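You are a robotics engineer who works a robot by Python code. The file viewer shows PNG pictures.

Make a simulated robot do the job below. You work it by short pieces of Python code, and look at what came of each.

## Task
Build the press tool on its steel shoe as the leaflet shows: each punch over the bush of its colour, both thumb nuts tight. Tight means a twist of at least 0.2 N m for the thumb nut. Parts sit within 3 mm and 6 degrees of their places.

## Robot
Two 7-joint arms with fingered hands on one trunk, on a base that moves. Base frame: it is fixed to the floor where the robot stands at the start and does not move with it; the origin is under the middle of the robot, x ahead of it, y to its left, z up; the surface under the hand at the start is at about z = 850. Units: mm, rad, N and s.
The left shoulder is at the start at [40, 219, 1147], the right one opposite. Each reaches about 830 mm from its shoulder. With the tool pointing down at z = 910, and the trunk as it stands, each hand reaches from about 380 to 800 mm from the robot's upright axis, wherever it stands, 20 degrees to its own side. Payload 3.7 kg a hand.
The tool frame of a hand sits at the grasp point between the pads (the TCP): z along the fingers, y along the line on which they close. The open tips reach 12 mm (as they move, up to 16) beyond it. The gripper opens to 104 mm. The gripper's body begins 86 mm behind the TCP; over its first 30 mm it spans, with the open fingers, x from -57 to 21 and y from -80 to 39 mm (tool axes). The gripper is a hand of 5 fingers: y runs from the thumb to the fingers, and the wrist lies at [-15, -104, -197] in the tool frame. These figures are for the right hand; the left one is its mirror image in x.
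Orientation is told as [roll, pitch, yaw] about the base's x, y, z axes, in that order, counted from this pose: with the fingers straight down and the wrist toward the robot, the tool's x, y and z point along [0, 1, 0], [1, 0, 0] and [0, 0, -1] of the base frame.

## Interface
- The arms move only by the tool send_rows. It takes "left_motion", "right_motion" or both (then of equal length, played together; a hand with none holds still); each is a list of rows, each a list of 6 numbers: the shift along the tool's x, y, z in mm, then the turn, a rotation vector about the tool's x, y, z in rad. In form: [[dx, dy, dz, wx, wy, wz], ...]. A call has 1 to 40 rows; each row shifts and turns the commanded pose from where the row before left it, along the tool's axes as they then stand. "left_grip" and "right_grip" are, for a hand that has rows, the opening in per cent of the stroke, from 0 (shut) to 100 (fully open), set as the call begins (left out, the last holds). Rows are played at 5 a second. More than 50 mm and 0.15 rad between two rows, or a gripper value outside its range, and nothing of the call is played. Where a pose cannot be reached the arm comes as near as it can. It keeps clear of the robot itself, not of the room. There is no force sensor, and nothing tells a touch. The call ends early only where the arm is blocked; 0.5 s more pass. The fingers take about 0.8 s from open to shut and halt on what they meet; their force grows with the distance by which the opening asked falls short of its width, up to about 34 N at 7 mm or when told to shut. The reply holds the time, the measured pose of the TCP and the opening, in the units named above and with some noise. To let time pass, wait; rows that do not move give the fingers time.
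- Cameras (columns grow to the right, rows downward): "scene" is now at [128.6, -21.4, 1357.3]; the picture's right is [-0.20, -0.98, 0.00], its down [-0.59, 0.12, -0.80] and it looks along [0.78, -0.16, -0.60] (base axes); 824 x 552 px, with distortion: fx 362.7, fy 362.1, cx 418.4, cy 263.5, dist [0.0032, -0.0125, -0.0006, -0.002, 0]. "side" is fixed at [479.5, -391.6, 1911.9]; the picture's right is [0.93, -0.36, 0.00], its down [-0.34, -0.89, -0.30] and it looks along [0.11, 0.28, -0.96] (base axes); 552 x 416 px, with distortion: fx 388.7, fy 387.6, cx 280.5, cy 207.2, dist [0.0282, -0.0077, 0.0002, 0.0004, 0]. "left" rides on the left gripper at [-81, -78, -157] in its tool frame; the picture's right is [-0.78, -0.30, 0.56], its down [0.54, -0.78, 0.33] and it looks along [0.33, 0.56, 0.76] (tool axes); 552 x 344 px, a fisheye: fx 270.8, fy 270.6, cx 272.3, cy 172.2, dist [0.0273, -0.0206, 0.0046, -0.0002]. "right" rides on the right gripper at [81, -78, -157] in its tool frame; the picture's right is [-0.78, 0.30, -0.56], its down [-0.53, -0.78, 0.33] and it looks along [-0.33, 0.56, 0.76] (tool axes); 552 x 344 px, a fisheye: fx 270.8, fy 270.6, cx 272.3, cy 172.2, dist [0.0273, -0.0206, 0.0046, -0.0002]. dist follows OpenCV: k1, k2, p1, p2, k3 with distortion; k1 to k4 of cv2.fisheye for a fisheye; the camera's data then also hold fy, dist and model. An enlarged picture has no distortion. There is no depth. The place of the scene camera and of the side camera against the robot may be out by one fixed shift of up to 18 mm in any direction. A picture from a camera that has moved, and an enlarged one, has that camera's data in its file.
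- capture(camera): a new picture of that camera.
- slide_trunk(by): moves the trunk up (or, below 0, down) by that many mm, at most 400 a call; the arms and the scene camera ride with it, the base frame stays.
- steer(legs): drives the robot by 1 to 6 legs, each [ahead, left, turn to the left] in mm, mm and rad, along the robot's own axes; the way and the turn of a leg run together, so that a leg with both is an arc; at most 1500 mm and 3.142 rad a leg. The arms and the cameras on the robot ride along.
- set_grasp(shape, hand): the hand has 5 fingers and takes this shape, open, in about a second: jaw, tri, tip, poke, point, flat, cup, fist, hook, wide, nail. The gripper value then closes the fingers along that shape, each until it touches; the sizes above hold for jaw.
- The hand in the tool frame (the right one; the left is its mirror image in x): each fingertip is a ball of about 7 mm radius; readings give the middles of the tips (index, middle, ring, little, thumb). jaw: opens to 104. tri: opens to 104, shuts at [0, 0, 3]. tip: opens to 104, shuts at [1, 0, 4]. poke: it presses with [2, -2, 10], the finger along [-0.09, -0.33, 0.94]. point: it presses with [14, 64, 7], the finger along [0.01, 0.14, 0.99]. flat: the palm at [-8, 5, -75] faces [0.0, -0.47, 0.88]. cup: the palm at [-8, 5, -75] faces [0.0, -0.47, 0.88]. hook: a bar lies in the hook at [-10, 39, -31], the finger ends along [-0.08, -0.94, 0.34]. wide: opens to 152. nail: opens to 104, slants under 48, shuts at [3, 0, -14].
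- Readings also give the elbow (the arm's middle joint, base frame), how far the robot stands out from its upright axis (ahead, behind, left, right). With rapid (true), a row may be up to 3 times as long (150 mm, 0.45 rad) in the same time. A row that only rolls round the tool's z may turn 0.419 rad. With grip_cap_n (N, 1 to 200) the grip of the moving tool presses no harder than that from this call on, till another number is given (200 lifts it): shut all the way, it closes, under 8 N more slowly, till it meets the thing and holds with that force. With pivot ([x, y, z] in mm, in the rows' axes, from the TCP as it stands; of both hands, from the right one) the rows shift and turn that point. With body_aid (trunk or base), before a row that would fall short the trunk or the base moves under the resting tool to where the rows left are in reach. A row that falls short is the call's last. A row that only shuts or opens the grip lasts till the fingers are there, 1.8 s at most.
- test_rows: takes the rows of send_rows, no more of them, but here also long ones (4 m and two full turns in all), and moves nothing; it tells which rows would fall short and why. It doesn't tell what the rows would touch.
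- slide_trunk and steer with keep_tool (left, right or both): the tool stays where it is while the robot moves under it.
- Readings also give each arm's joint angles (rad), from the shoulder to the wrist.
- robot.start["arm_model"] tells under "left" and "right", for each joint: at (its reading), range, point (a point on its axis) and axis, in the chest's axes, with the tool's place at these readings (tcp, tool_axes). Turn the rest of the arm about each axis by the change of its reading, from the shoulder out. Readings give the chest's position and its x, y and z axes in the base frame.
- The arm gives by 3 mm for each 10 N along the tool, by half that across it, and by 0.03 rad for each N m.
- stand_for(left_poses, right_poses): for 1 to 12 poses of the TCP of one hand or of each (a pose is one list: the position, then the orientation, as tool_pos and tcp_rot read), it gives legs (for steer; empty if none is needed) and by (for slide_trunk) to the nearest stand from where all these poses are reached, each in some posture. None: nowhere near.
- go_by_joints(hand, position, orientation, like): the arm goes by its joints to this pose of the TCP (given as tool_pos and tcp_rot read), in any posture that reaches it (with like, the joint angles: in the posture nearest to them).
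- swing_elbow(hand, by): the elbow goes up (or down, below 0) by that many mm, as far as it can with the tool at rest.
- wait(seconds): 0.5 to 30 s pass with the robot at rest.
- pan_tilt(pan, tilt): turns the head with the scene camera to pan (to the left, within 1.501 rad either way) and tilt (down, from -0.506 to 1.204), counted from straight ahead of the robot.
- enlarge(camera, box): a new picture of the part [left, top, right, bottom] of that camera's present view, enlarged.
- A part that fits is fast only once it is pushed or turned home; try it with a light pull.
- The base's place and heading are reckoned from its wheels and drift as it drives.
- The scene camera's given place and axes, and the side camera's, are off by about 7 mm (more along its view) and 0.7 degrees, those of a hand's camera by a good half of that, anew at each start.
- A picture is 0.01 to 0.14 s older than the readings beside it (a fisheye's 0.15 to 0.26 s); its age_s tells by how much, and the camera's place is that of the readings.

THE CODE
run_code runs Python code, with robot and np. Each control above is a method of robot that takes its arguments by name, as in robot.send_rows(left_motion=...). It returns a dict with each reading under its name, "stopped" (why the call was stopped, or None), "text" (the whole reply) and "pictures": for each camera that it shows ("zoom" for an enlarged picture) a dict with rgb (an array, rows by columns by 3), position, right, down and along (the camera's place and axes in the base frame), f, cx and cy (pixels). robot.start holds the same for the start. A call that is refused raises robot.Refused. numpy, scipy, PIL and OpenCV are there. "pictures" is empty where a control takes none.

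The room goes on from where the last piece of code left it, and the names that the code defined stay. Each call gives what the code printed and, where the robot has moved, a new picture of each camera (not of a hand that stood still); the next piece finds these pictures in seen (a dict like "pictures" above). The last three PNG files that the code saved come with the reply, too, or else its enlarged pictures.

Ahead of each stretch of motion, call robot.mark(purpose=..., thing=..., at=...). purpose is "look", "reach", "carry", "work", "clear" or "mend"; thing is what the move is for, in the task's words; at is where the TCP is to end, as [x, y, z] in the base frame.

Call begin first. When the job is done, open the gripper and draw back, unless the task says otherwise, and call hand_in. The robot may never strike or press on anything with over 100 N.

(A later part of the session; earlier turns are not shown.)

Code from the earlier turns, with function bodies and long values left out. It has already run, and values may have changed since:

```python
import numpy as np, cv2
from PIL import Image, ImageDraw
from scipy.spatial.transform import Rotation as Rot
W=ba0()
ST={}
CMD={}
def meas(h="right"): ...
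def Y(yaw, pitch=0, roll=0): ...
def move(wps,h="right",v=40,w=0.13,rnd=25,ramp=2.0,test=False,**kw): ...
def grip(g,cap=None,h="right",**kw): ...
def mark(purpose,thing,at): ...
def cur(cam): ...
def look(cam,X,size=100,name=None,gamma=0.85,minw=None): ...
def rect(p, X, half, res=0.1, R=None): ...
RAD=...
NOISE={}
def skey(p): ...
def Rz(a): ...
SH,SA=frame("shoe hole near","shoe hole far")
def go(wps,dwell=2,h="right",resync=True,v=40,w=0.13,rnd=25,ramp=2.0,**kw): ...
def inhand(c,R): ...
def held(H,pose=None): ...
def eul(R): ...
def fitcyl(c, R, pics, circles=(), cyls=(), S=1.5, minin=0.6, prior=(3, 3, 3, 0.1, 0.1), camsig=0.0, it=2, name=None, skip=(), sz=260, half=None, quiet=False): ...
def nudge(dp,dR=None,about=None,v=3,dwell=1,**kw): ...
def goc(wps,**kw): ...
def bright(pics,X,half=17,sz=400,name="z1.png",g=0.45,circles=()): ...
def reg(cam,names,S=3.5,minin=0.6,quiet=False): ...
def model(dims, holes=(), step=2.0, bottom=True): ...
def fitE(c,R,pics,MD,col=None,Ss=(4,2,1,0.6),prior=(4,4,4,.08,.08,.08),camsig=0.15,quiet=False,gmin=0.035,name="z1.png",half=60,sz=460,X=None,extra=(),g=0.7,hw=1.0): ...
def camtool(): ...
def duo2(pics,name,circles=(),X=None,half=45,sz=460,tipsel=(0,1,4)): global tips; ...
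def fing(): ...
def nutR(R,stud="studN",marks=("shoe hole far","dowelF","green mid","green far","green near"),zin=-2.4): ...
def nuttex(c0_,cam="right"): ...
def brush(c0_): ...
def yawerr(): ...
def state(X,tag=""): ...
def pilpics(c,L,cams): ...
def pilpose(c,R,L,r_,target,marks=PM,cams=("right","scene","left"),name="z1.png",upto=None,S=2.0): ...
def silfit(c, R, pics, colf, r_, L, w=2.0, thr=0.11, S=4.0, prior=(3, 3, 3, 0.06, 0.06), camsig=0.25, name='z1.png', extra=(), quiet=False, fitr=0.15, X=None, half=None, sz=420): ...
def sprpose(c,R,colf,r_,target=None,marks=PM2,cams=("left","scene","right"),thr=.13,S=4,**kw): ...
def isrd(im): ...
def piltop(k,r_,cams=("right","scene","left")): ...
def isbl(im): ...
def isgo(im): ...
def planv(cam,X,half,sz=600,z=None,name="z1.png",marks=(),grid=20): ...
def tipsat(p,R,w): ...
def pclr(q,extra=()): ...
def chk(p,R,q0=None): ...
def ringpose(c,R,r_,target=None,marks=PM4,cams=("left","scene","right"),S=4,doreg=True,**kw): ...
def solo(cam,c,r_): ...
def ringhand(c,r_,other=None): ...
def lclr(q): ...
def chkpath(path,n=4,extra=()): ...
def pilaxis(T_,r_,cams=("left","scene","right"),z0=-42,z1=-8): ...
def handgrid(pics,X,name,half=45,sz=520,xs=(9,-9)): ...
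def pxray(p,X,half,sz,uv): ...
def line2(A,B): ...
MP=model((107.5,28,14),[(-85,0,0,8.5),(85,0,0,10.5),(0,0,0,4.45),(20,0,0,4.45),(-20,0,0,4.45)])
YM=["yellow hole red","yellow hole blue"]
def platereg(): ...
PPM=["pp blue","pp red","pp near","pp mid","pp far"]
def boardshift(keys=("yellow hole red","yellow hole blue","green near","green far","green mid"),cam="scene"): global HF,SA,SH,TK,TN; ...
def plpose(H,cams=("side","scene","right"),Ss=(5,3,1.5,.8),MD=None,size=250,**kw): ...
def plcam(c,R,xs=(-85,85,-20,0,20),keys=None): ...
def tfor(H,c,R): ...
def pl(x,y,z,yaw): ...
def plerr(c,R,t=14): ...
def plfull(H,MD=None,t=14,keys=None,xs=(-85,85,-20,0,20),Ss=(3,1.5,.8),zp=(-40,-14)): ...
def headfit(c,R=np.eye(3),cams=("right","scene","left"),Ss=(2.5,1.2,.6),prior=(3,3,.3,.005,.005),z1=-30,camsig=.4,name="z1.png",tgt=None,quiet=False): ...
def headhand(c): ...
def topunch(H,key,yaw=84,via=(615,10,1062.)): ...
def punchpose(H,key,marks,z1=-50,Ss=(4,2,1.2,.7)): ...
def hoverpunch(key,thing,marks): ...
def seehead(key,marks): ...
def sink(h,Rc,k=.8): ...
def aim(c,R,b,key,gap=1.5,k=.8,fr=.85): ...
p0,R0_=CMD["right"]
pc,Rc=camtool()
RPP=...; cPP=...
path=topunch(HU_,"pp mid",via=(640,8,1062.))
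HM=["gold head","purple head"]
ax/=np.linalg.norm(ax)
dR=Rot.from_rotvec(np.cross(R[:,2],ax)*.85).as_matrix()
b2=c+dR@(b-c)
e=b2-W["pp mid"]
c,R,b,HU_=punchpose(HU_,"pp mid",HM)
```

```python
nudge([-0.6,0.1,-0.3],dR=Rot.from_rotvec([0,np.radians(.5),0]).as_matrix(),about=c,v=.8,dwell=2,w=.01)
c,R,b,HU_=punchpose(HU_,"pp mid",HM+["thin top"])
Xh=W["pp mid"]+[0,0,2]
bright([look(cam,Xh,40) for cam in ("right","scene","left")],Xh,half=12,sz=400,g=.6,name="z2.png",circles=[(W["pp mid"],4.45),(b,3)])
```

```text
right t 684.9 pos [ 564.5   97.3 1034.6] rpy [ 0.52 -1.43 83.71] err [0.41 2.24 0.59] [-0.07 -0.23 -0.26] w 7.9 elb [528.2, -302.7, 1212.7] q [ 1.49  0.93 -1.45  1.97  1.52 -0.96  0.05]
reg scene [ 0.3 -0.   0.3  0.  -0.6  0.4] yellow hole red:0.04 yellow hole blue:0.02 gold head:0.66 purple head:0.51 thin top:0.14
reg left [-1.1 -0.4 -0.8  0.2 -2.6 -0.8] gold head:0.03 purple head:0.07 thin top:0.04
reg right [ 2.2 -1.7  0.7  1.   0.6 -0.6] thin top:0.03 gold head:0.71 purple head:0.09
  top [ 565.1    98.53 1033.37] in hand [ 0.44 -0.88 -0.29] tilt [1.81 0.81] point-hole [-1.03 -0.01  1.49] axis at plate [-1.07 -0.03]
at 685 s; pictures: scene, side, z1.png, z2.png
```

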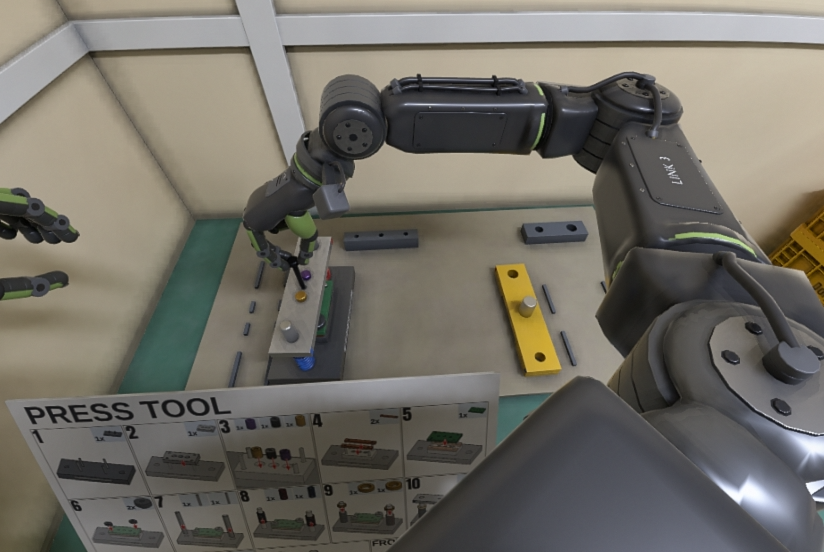

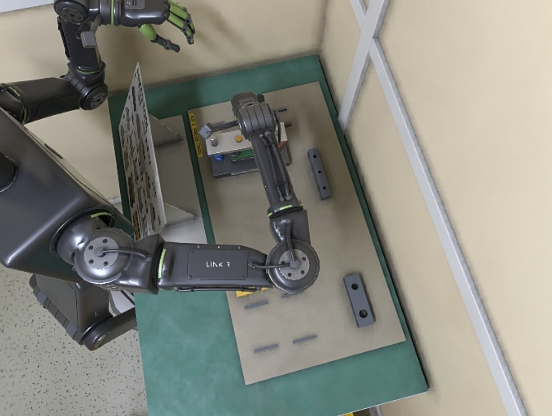

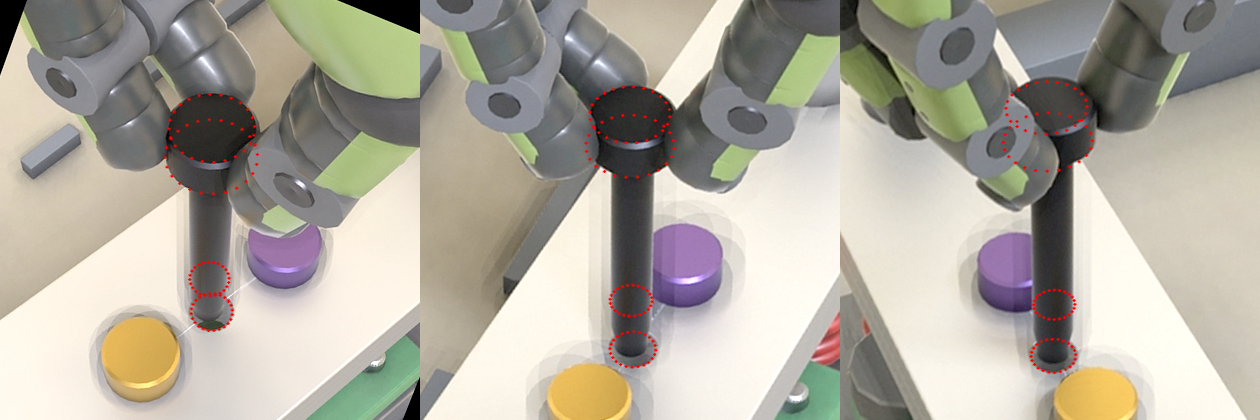

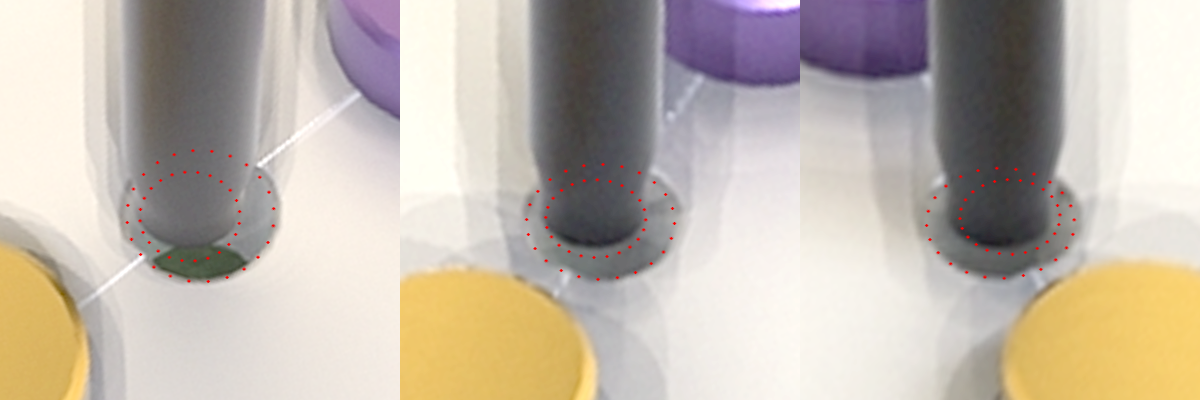

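```python
p0,R0_=CMD["right"]
goc([(p0+[.3,-.4,-2],R0_),(p0+[.3,-.4,-17],R0_)],v=2.5,rnd=1,ramp=1,dwell=3); fing()
c,R,b,HU_=punchpose(HU_,"pp mid",HM+["thin top"],z1=-44)
Xg=c-R[:,2]*(c[2]-920.15)/R[2,2]; print("axis at stripper",Xg-W["green mid"])
```

```text
right t 687.2 pos [ 564.6   98.  1016.4] rpy [ 0.52 -1.43 83.71] err [ 0.21  3.34 -0.61] [-0.07 -0.23 -0.26] w 7.9 elb [525.9, -305.3, 1204.7] q [ 1.45  0.93 -1.47  1.97  1.48 -0.93  0.05]
   tips [[9.3, 9.7, 4.0], [-8.7, 9.3, 3.6], [0.2, -14.4, 2.6]] skew 0.2
reg scene [-0.1 -0.1  0.8 -0.2  0.1 -0. ] yellow hole red:0.03 yellow hole blue:0.02 gold head:0.26 thin top:0.13
reg left no marks
reg right [ 1.2 -0.1 -0.2 -1.8 -0.1  4.3] thin top:0.13 gold head:0.11
  top [ 563.67   97.61 1016.08] in hand [ 1.05 -1.68 -1.14] tilt [1.31 0.18] point-hole [ -1.9   -0.22 -15.81] axis at plate [-1.54 -0.18]
axis at stripper [-1.79 -0.58  0.  ]
at 687 s; pictures: scene, right, side, z1.png
```

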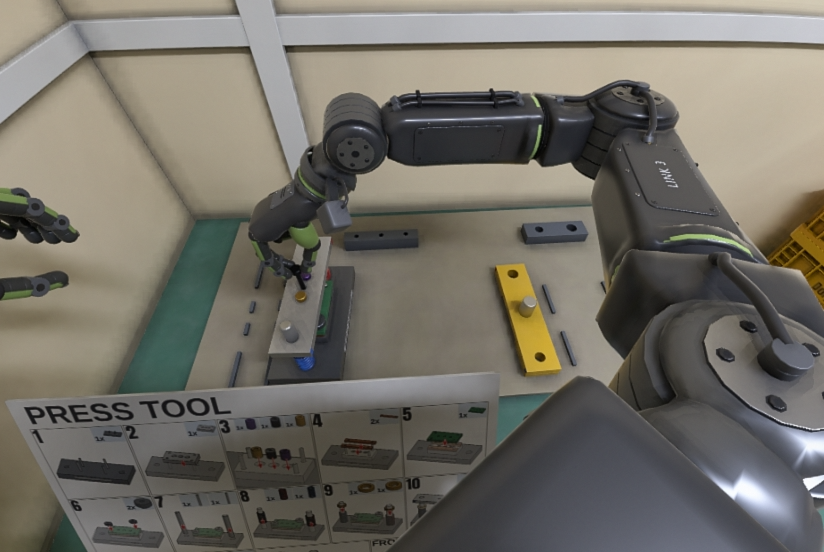

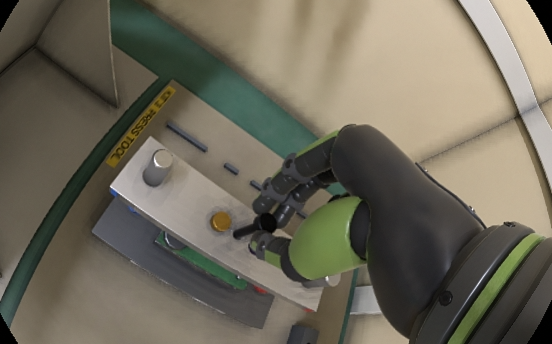

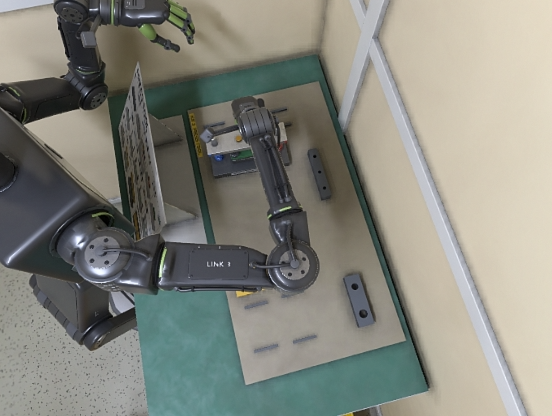

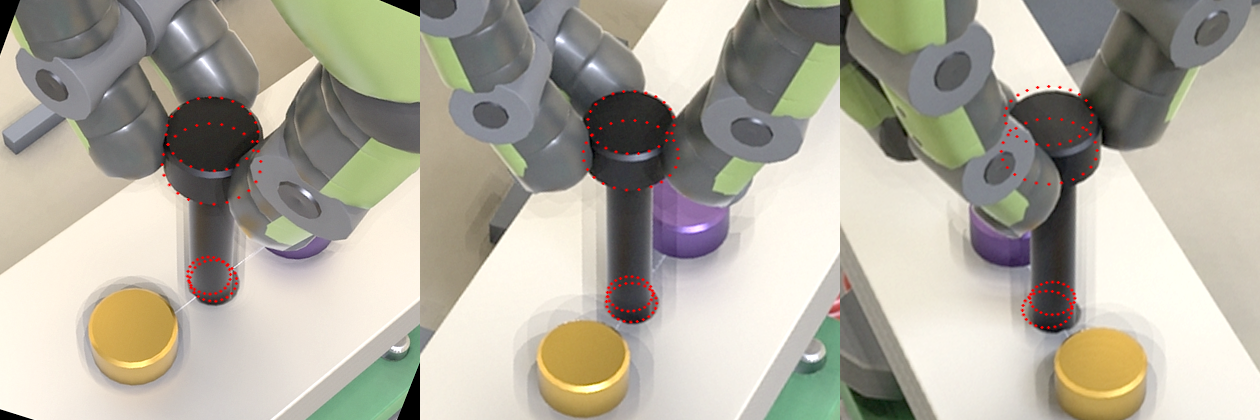

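```python
nudge([-0.5,-0.2,-32.5],v=4,dwell=3); fing()
NOISE.pop(skey(cur("right")),None)
c,R=held(HU_); c,R=headfit(c,R,cams=("right",),prior=(2,2,1,.01,.01),camsig=.01,z1=-17,quiet=True,name=None); pc,Rc=camtool(); print(c,Rc.T@(c-pc))
mark("clear","black punch",meas()[0]+[0,0,45])
grip(25,20)
reg("scene",YM+["thin top"]); reg("left",["thin top"]); reg("right",["thin top"])
Xh=W["pp mid"]+[0,0,8]
bright([look(cam,Xh,80) for cam in ("right","scene","left")],Xh,half=34,sz=460,g=.7,circles=[(Xh,7.2),(Xh-[0,0,8],8)])
```

```text
right t 689.9 pos [563.9  97.3 984.1] rpy [ 0.52 -1.43 83.71] err [ 0.01  2.84 -0.41] [-0.07 -0.23 -0.26] w 7.9 elb [527.1, -305.9, 1194.0] q [ 1.38  0.93 -1.5   1.96  1.41 -0.87  0.05]
   tips [[9.3, 9.7, 4.0], [-8.7, 9.3, 3.6], [0.2, -14.4, 2.6]] skew 0.2
[553.7   91.63 983.81] [ 8.82 -7.46 -1.04]
right t 691.2 pos [563.4  95.6 983.8] rpy [ 0.52 -1.43 83.71] err [-0.49  1.14 -0.71] [-0.07 -0.23 -0.26] w 25.9 elb [527.1, -305.9, 1194.0] q [ 1.38  0.93 -1.5   1.96  1.41 -0.87  0.05]
reg scene [-0.1 -0.1  0.4  0.1  0.1  0.7] yellow hole red:0.06 yellow hole blue:0.07 thin top:0.01
reg left [-0.5 -0.2  0.6  0.3 -0.7 -0.1] thin top:0.01
reg right [ 0.8  0.1  0.3 -0.   0.4  0. ] thin top:0.01
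at 691 s; pictures: scene, right, side, z1.png
```

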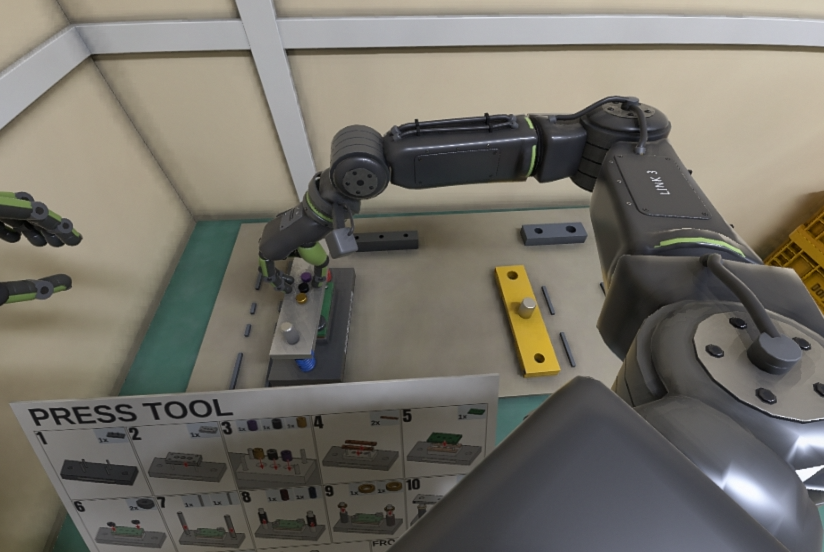

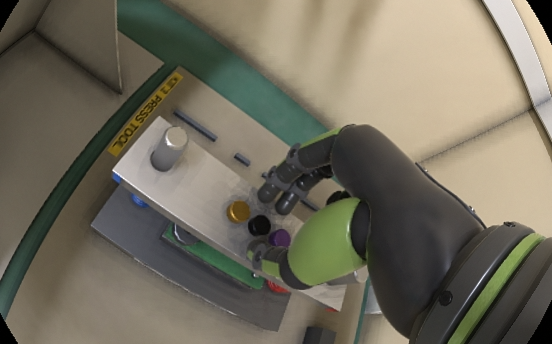

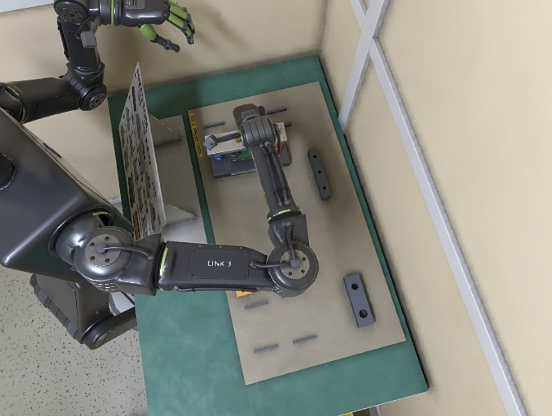

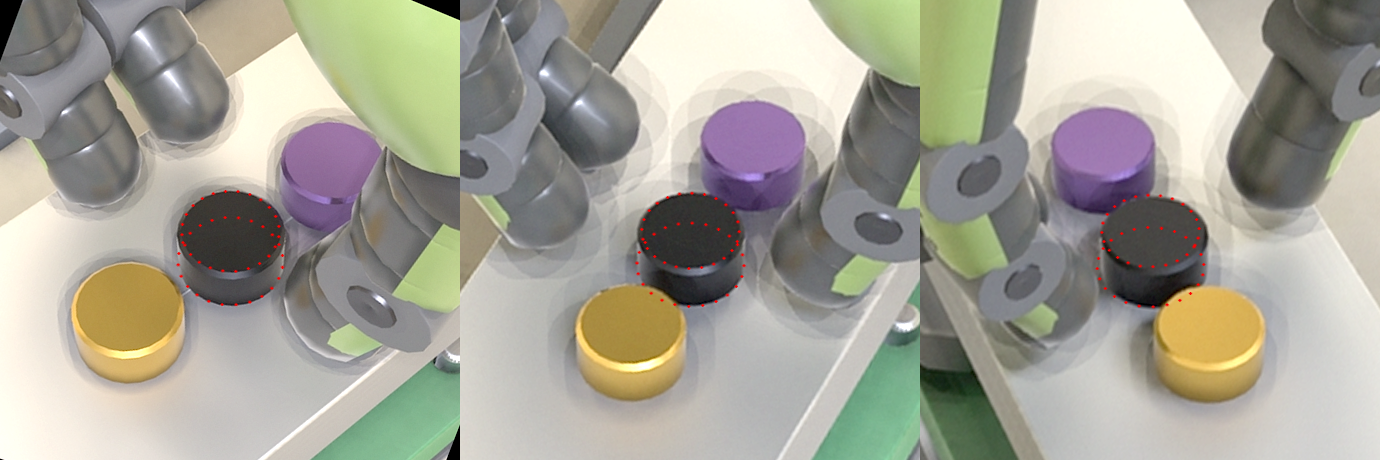

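```python
reg("scene",YM+["thin top"])
cY=(W["yellow hole red"]+W["yellow hole blue"])/2; dY=W["yellow hole red"]-W["yellow hole blue"]; aY=np.arctan2(dY[1],dY[0]); print(cY,np.degrees(aY),np.linalg.norm(dY))
RY=Rz(aY); ps_=[look(cam,cY,260) for cam in ("scene","side")]
# the long face toward the shoe, seen square on
F=np.c_[-RY[:,0],[0,0,1.],RY[:,1]]; Xf=cY+RY@[0,28,-10]
im=rect(ps_[0],Xf,115,.2,F); n=im.shape[0]//2; im=im[n-130:n+130]; Image.fromarray((255*(im/255.)**.6).astype(np.uint8)).save("z2.png")
bright(ps_,cY,half=125,sz=600,g=.7,circles=[(W["shank top"],10)])
```

```text
reg scene [-0.1 -0.1  0.4  0.1  0.1  0.7] yellow hole red:0.06 yellow hole blue:0.07 thin top:0.01
[ 505.62 -262.27  879.27] -5.909879323021878 170.00189208859234
at 691 s; pictures: z2.png, z1.png
```

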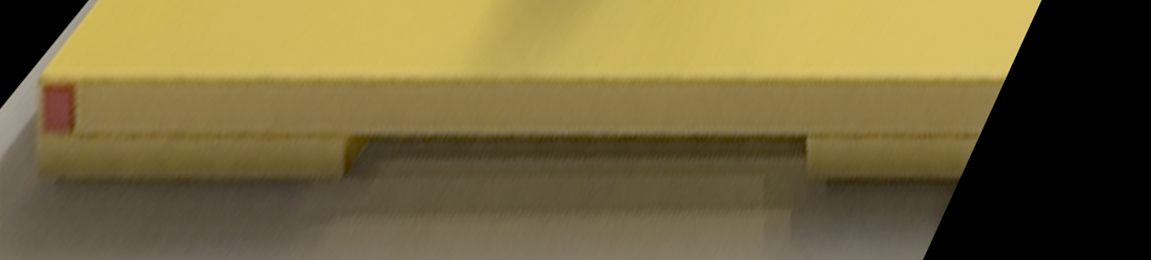

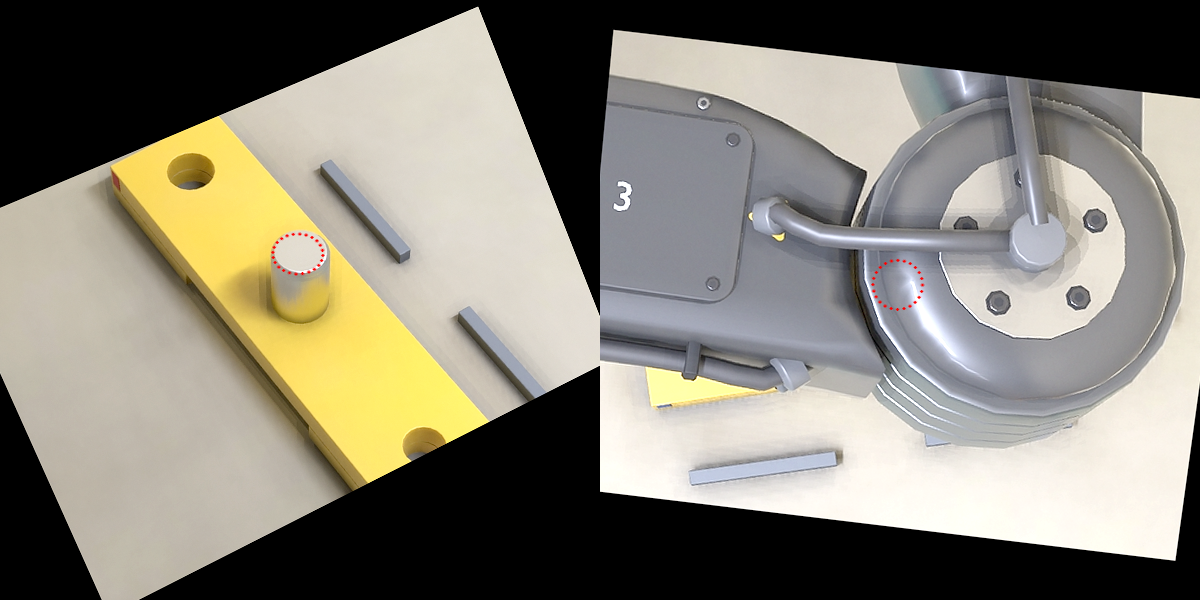

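```python
MY=model((107.5,28,20),[(-85,0,0,8.5),(85,0,0,10.5)])
m_=(MY[0][:,2]<-19.9)&(np.abs(MY[0][:,0])<46)&(np.abs(MY[0][:,1])>27.9); MY[0][m_,2]=-11.5
c,R=fitE(cY,RY,[look("scene",cY,260)],MY,None,Ss=(2,1.2,.8),prior=(2,2,.05,.002,.002,.02),camsig=.05,half=125,sz=600)
cY,RY=c,R
HY=np.array([0,0.3,-3.5]); Rk=Y(np.degrees(aY)+90); tk=cY+RY@[-1.2,0,0]-Rk@HY
p,R_=meas()
path=[(p+[0,0,50],R_),(np.array([535,-120,1020.]),Rk),(tk+[0,0,75],Rk),(tk+[0,0,26],Rk)]
chkpath(path+[(tk,Rk)]); move(path,test=True)
```

```text
fitE c [ 505.6  -262.38  879.26] rpy [ 0.11 -0.02 -5.91] sd [0.11 0.07 0.05] [0.1  0.08 0.04] inl ['365/372'] cam [0. 0. 0.]
[ 563.   96. 1034.] leaflet,wall,thin,thick,..,left,ik [ 96. 195.  69.  47. 132.  -0.] [ 1.45  0.93 -1.45  1.97  1.49 -0.95  0.05]
[ 535. -120. 1020.] leaflet,wall,thin,thick,..,left,ik [105. 205.  64.  37. 174.  -0.] [ 1.39  1.66 -1.47  2.22  1.85 -0.92 -0.55]
[ 504. -263.  951.] leaflet,wall,thin,thick,..,left,ik [108. 209. 184. 166. 328.  -0.] [ 1.38  2.01 -1.77  2.09  2.11 -0.89 -1.25]
[ 504. -263.  902.] leaflet,wall,thin,thick,..,left,ik [108. 218. 283. 273. 328.  -0.] [ 1.37  1.93 -1.93  2.02  2.13 -0.75 -1.36]
[ 504. -263.  876.] leaflet,wall,thin,thick,..,left,ik [108. 218. 283. 273. 328.  -0.] [ 1.38  1.88 -2.03  1.98  2.16 -0.67 -1.42]
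14 every row is in reach
right fingertips at the last pose, as now bent (base frame): [[498.0, -240.0, 897.0], [515.0, -242.0, 897.0], [528.0, -269.0, 958.0], [540.0, -273.0, 964.0], [501.0, -282.0, 898.0]]
at 691 s; pictures: scene, side, z1.png
```

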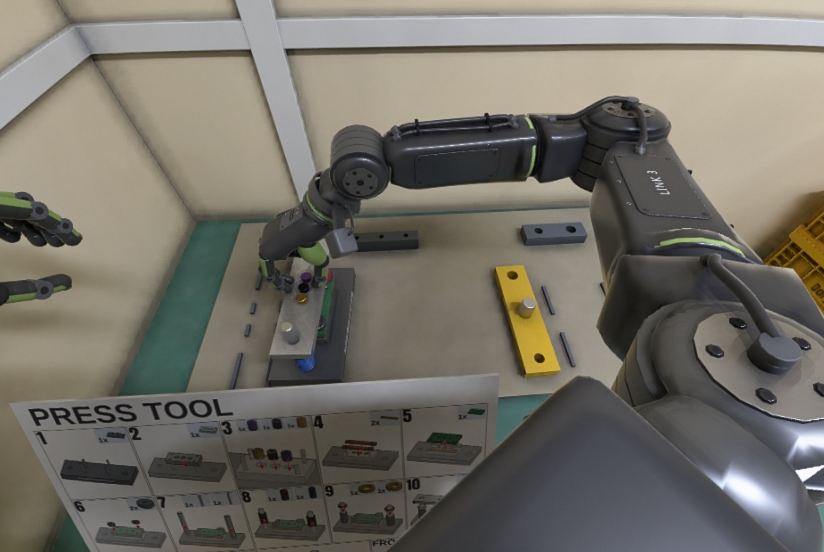

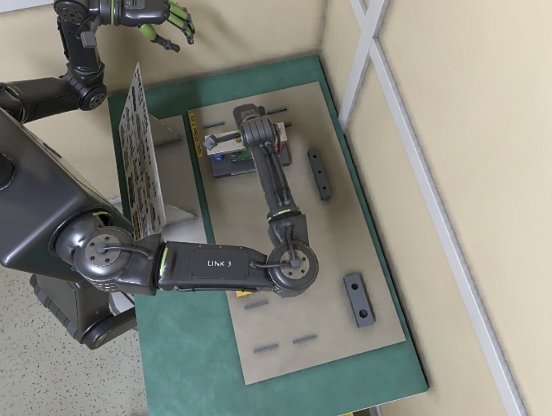

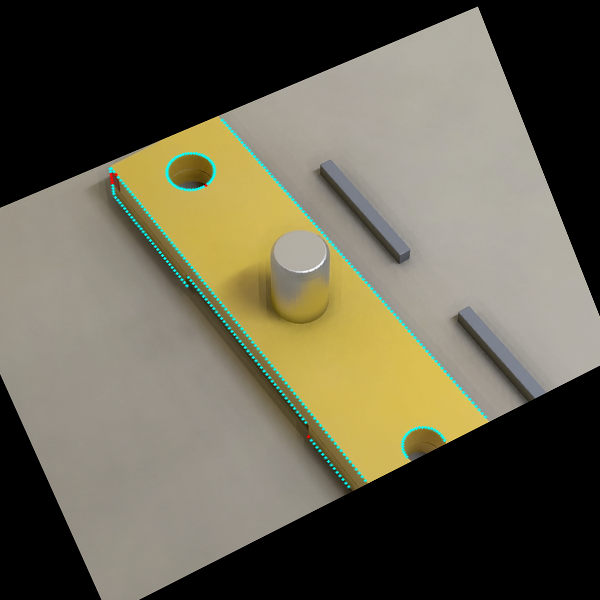

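```python
mark("reach","yellow top plate",tk)
go(path,v=36,rnd=16,dwell=3,grip=63,cap=20); fing()
reg("scene",YM+["thin top"]); reg("right",YM); pc,Rc=camtool(); h=Rc.T@(cY-pc); print("plate in hand",h,eul(Rc.T@RY@np.diag([-1,1,-1.])))
duo2([look(cam,cY,150) for cam in ("right","scene")],"z1.png",X=cY+[0,0,10],half=65,sz=520)
```

```text
right t 695.2 pos [ 503.3 -262.5  902.7] rpy [ 0.46 -0.17 84.11] err [-1.07  0.05  0.94] [0.22 0.44 0.02] w 64.7 elb [282.8, -492.9, 1244.8] q [ 1.35  1.95 -1.88  2.04  2.13 -0.77 -1.33]
   tips [[8.7, 39.1, 3.7], [-9.2, 39.6, 4.1], [0.4, -41.3, 2.5]] skew -0.5
reg scene [ 0.1  0.1  0.7 -0.  -0.1  0.7] yellow hole blue:0.02 thin top:0.02
reg right [-0.3 -0.8 -0.1  0.4 -0.2  0.2] yellow hole blue:0.01
plate in hand [-4.05 -1.25 23.2 ] [ 0.08 -0.5   0.03]
at 695 s; pictures: scene, right, side, z1.png
```

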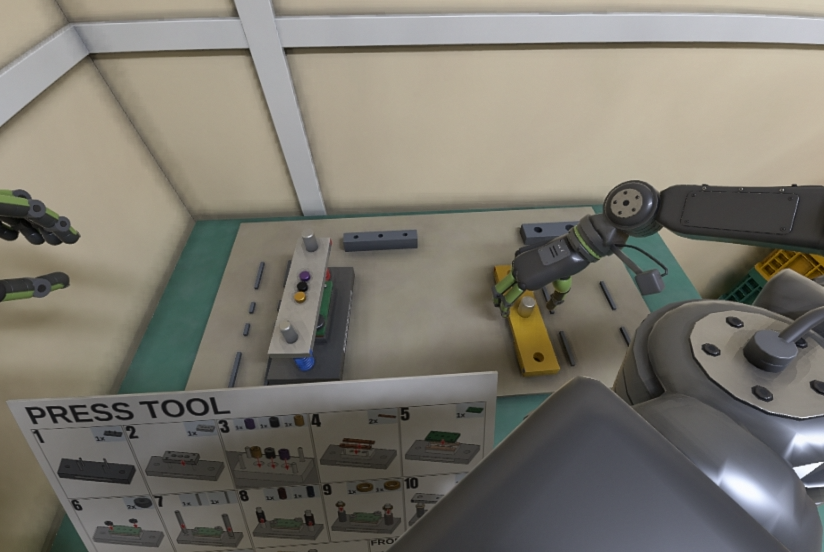

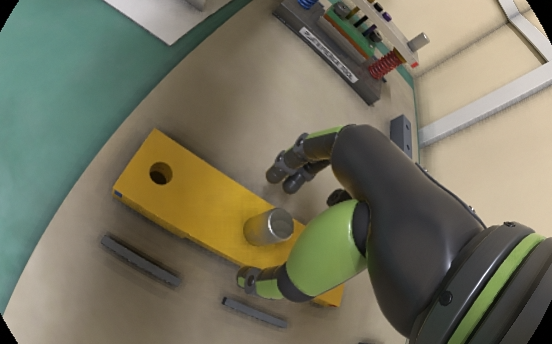

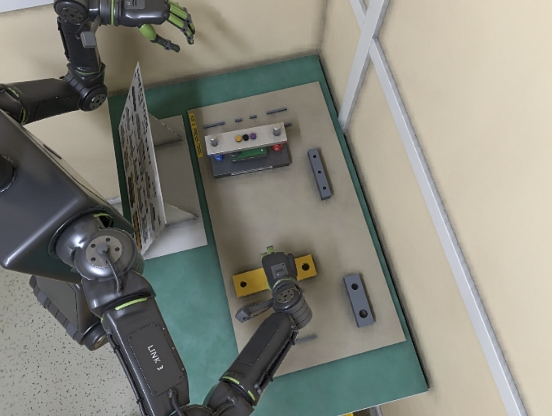

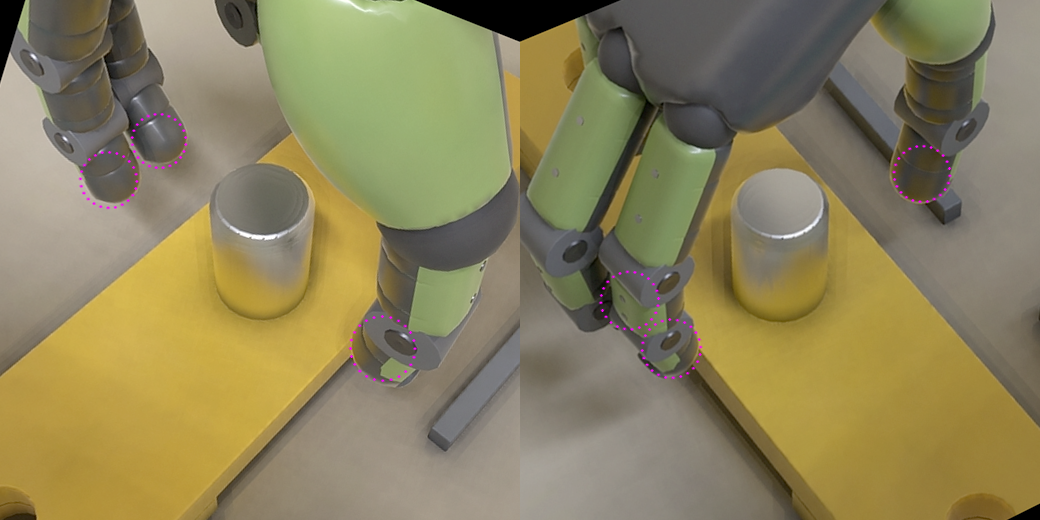

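```python
Xa=SH+[0,0,55]; pa=look("right",Xa,260)
bright([pa],Xa,half=120,sz=900,g=.7,name="z2.png")
HY=np.array([-1.2,-0.3,-3.5]); d=Rc@(h-HY); d[:2]*=.8; p0,R0_=CMD["right"]
dR=Rot.from_rotvec([0,np.radians(-.4),0]).as_matrix()
goc([(p0+[d[0],d[1],-9],dR@R0_),(p0+d,dR@R0_)],v=6,rnd=2,ramp=1,dwell=3); fing()
W["shank top"]=cY+[0,0,35]; RAD["shank top"]=10.9
reg("scene",YM+["thin top"]); reg("right",YM+["shank top"]); pc,Rc=camtool(); h=Rc.T@(cY-pc); print("plate in hand",h,eul(Rc.T@RY@np.diag([-1,1,-1.])))
duo2([look(cam,cY,150) for cam in ("right","scene")],"z1.png",X=cY+[0,0,10],half=65,sz=520,circles=[(W["shank top"],10.9)])
```

```text
right t 697.1 pos [ 507.3 -264.5  874.7] rpy [-0.11 -0.11 84.17] err [ 0.91 -1.05 -0.33] [0.1  0.27 0.08] w 64.7 elb [298.9, -490.7, 1237.5] q [ 1.35  1.89 -1.98  1.98  2.16 -0.69 -1.42]
   tips [[8.7, 39.1, 3.7], [-9.2, 39.6, 4.1], [0.4, -41.3, 2.5]] skew -0.5
reg scene [-0.  -0.   0.3  0.  -0.2  1. ] yellow hole blue:0.02 thin top:0.02
reg right [ 0.6 -1.5 -0.6  0.5  0.1 -1.1] yellow hole blue:0.03 shank top:0.04
plate in hand [ 1.56 -1.39 -5.54] [0.01 0.12 0.14]
at 697 s; pictures: scene, right, side, z2.png, z1.png
```

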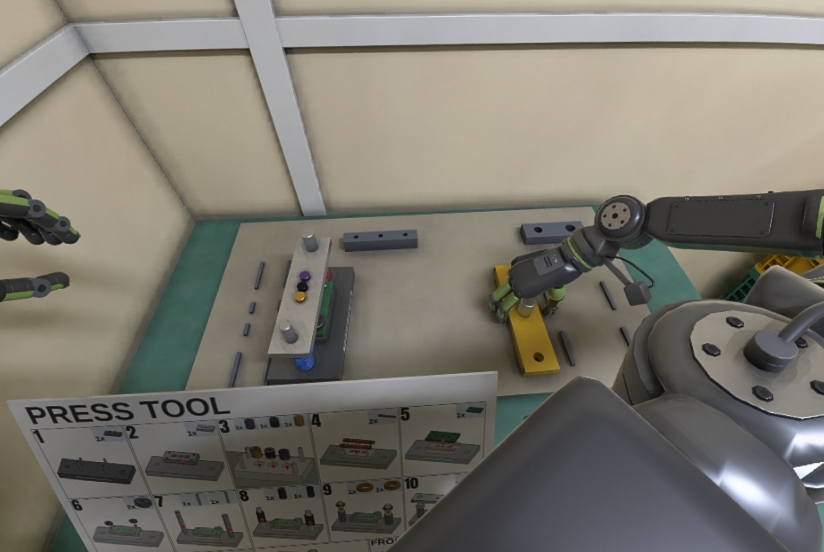

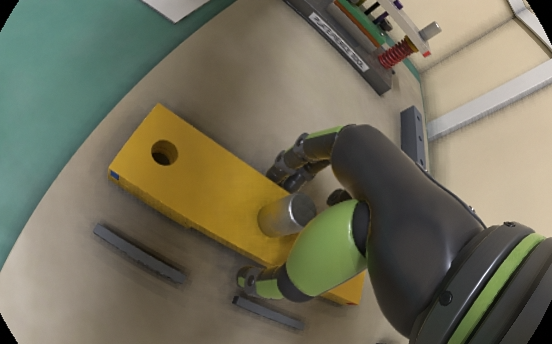

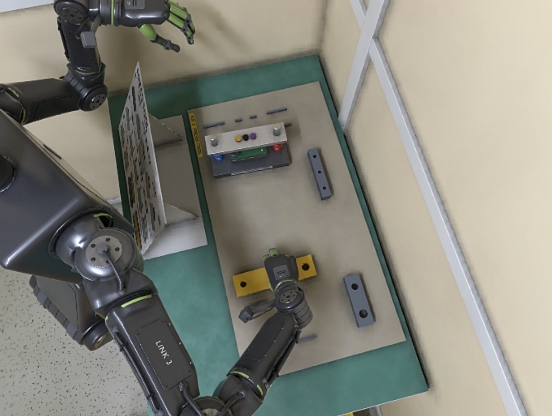

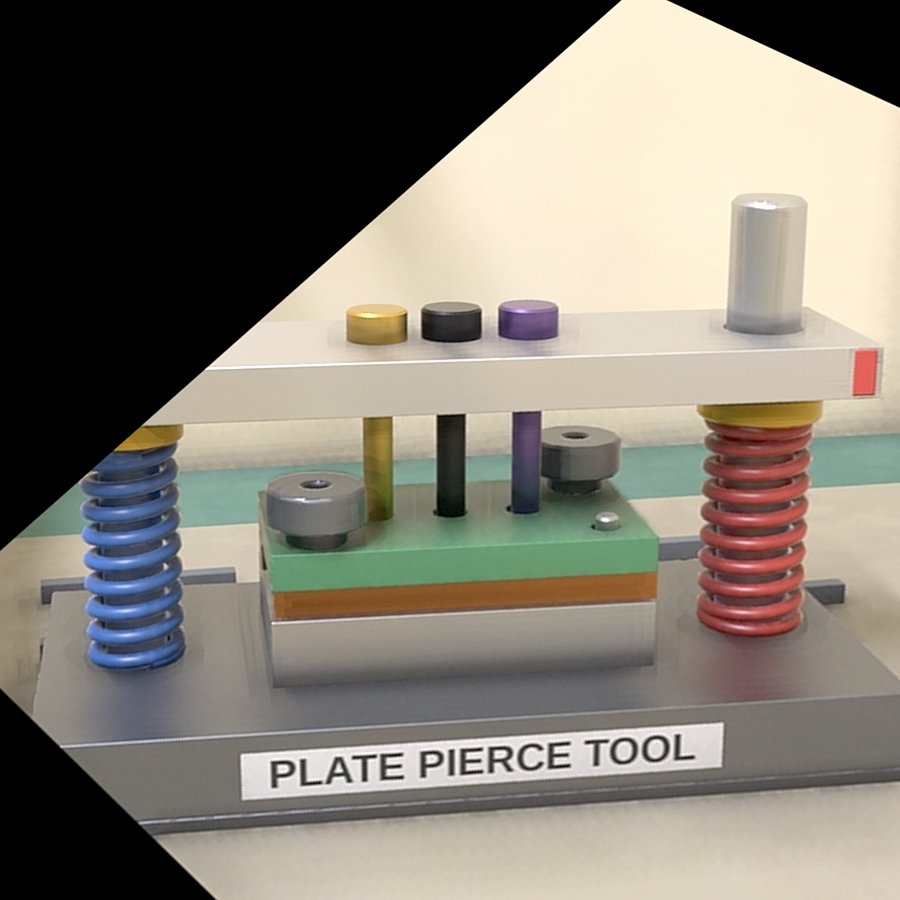

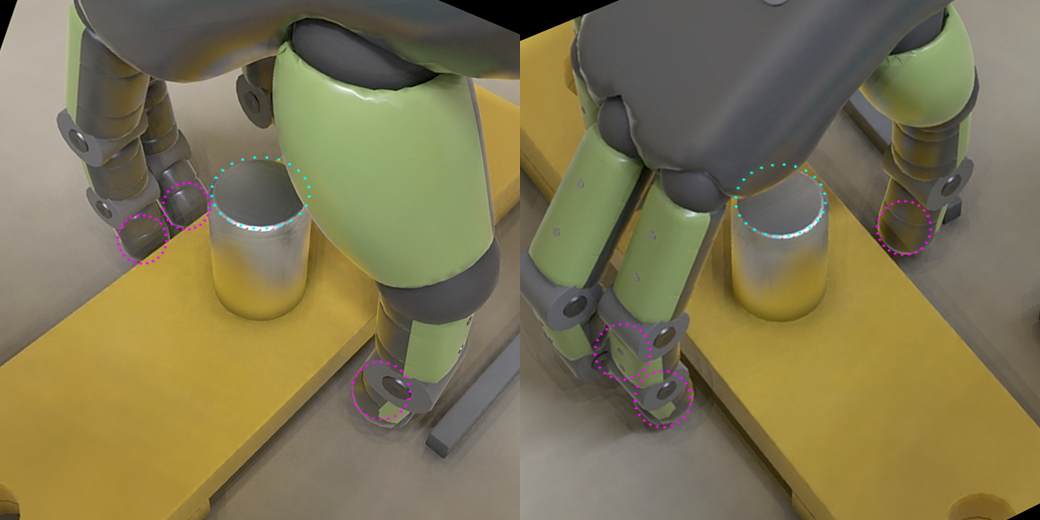

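```python
nudge(Rc@np.array([1.9,-0.6,-1.3]),v=1.5,dwell=2)
grip(0,24); fing()
reg("scene",YM+["thin top"]); NOISE.pop(skey(cur("right")),None)
c,R=fitE(cY,RY,[look(cam,cY,260) for cam in ("scene","right")],MY,None,Ss=(3,1.5,.8),prior=(2,2,.2,.005,.005,.02),camsig=np.array([.05,1.2]),half=125,sz=500)
YK=["yp blue","yp red"]; RAD["yp blue"]=8.5; RAD["yp red"]=10.5
def ycam(c,R,cams=("right",)):
    W["yp blue"]=c+R@[-85,0,0]; W["yp red"]=c+R@[85,0,0]; W["shank top"]=c+R@[0,0,34.7]
    for cam in cams: reg(cam,YK+["shank top"])
    pc,Rc=camtool(); print("  plate in hand (cam)",Rc.T@(c-pc),eul(Rc.T@R@np.diag([-1,1,-1.])))
ycam(c,R); HPl=inhand(c,R)
```

```text
right t 698.2 pos [ 506.3 -264.4  875.6] rpy [-0.11 -0.11 84.17] err [ 1.86 -0.54 -0.73] [0.1  0.27 0.08] w 64.7 elb [299.2, -490.3, 1243.0] q [ 1.35  1.9  -1.98  1.99  2.16 -0.69 -1.42]
right t 699.7 pos [ 506.4 -264.   875.7] rpy [ 0.   -0.11 84.28] err [ 1.96 -0.14 -0.63] [0.11 0.39 0.19] w 46.9 elb [297.0, -492.4, 1241.3] q [ 1.35  1.89 -1.97  1.99  2.16 -0.69 -1.42]
   tips [[9.9, 32.8, 4.4], [-8.7, 33.0, 3.9], [-0.2, -32.3, 2.9]] skew 0.7
reg scene [ 0.  -0.1  0.4  0.2 -0.1  1.1] yellow hole blue:0.02 thin top:0.02
fitE c [ 505.64 -262.35  879.18] rpy [ 0.45  0.01 -5.94] sd [0.16 0.1  0.19] [0.12 0.05 0.02] inl ['227/265', '291/353'] cam [ 0.  -0.   0.  -0.4  1.3  0.2]
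reg right [-0.6 -1.5  0.4  0.4 -0.2  1.6] yp blue:0.04 shank top:0.03
  plate in hand (cam) [-0.63  0.09 -5.9 ] [-0.29 -0.05  0.17]
at 700 s; pictures: scene, right, side, z1.png
```

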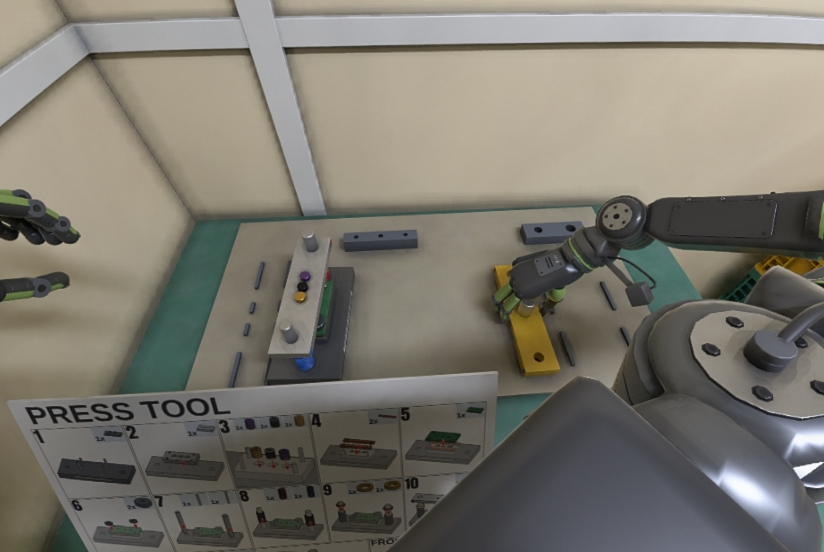

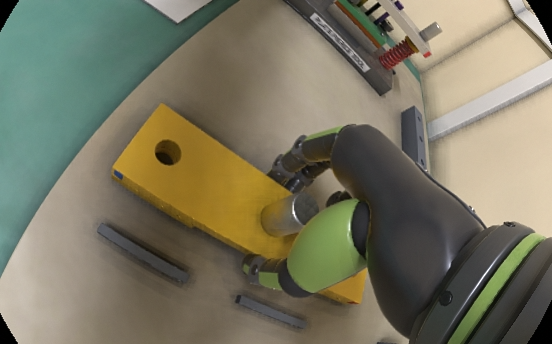

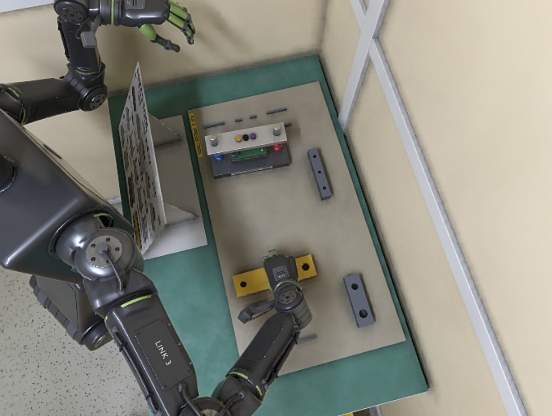

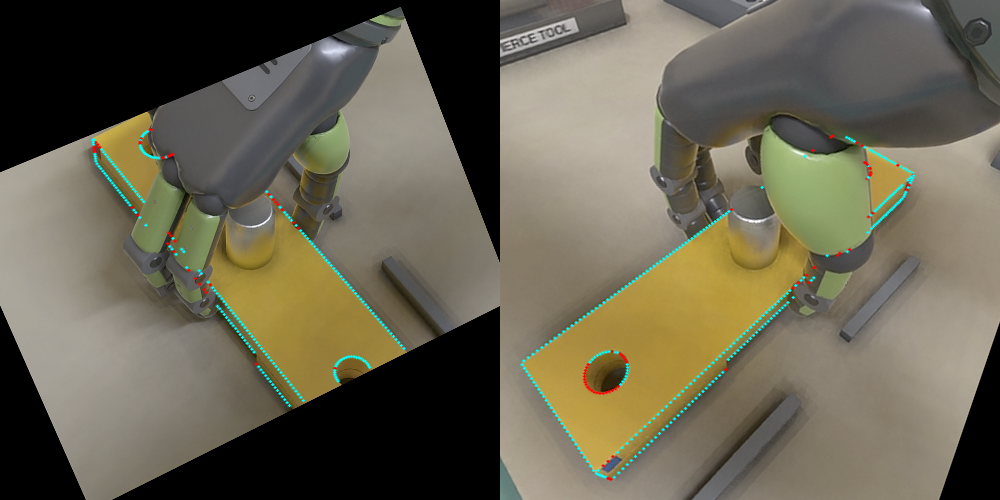

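```python
import inspect
a=robot.capture(camera="scene")["pictures"]["scene"]["rgb"]; Image.fromarray(a).resize((1236,828),Image.LANCZOS).save("a.png")
a=robot.capture(camera="left")["pictures"]["left"]["rgb"]; b=robot.capture(camera="right")["pictures"]["right"]["rgb"]
Image.fromarray(np.hstack([a,b])).save("b.png")
a=robot.capture(camera="side")["pictures"]["side"]["rgb"]; Image.fromarray(a).resize((1104,832),Image.LANCZOS).save("c.png")
```

```text
at 700 s; pictures: a.png, b.png, c.png
```

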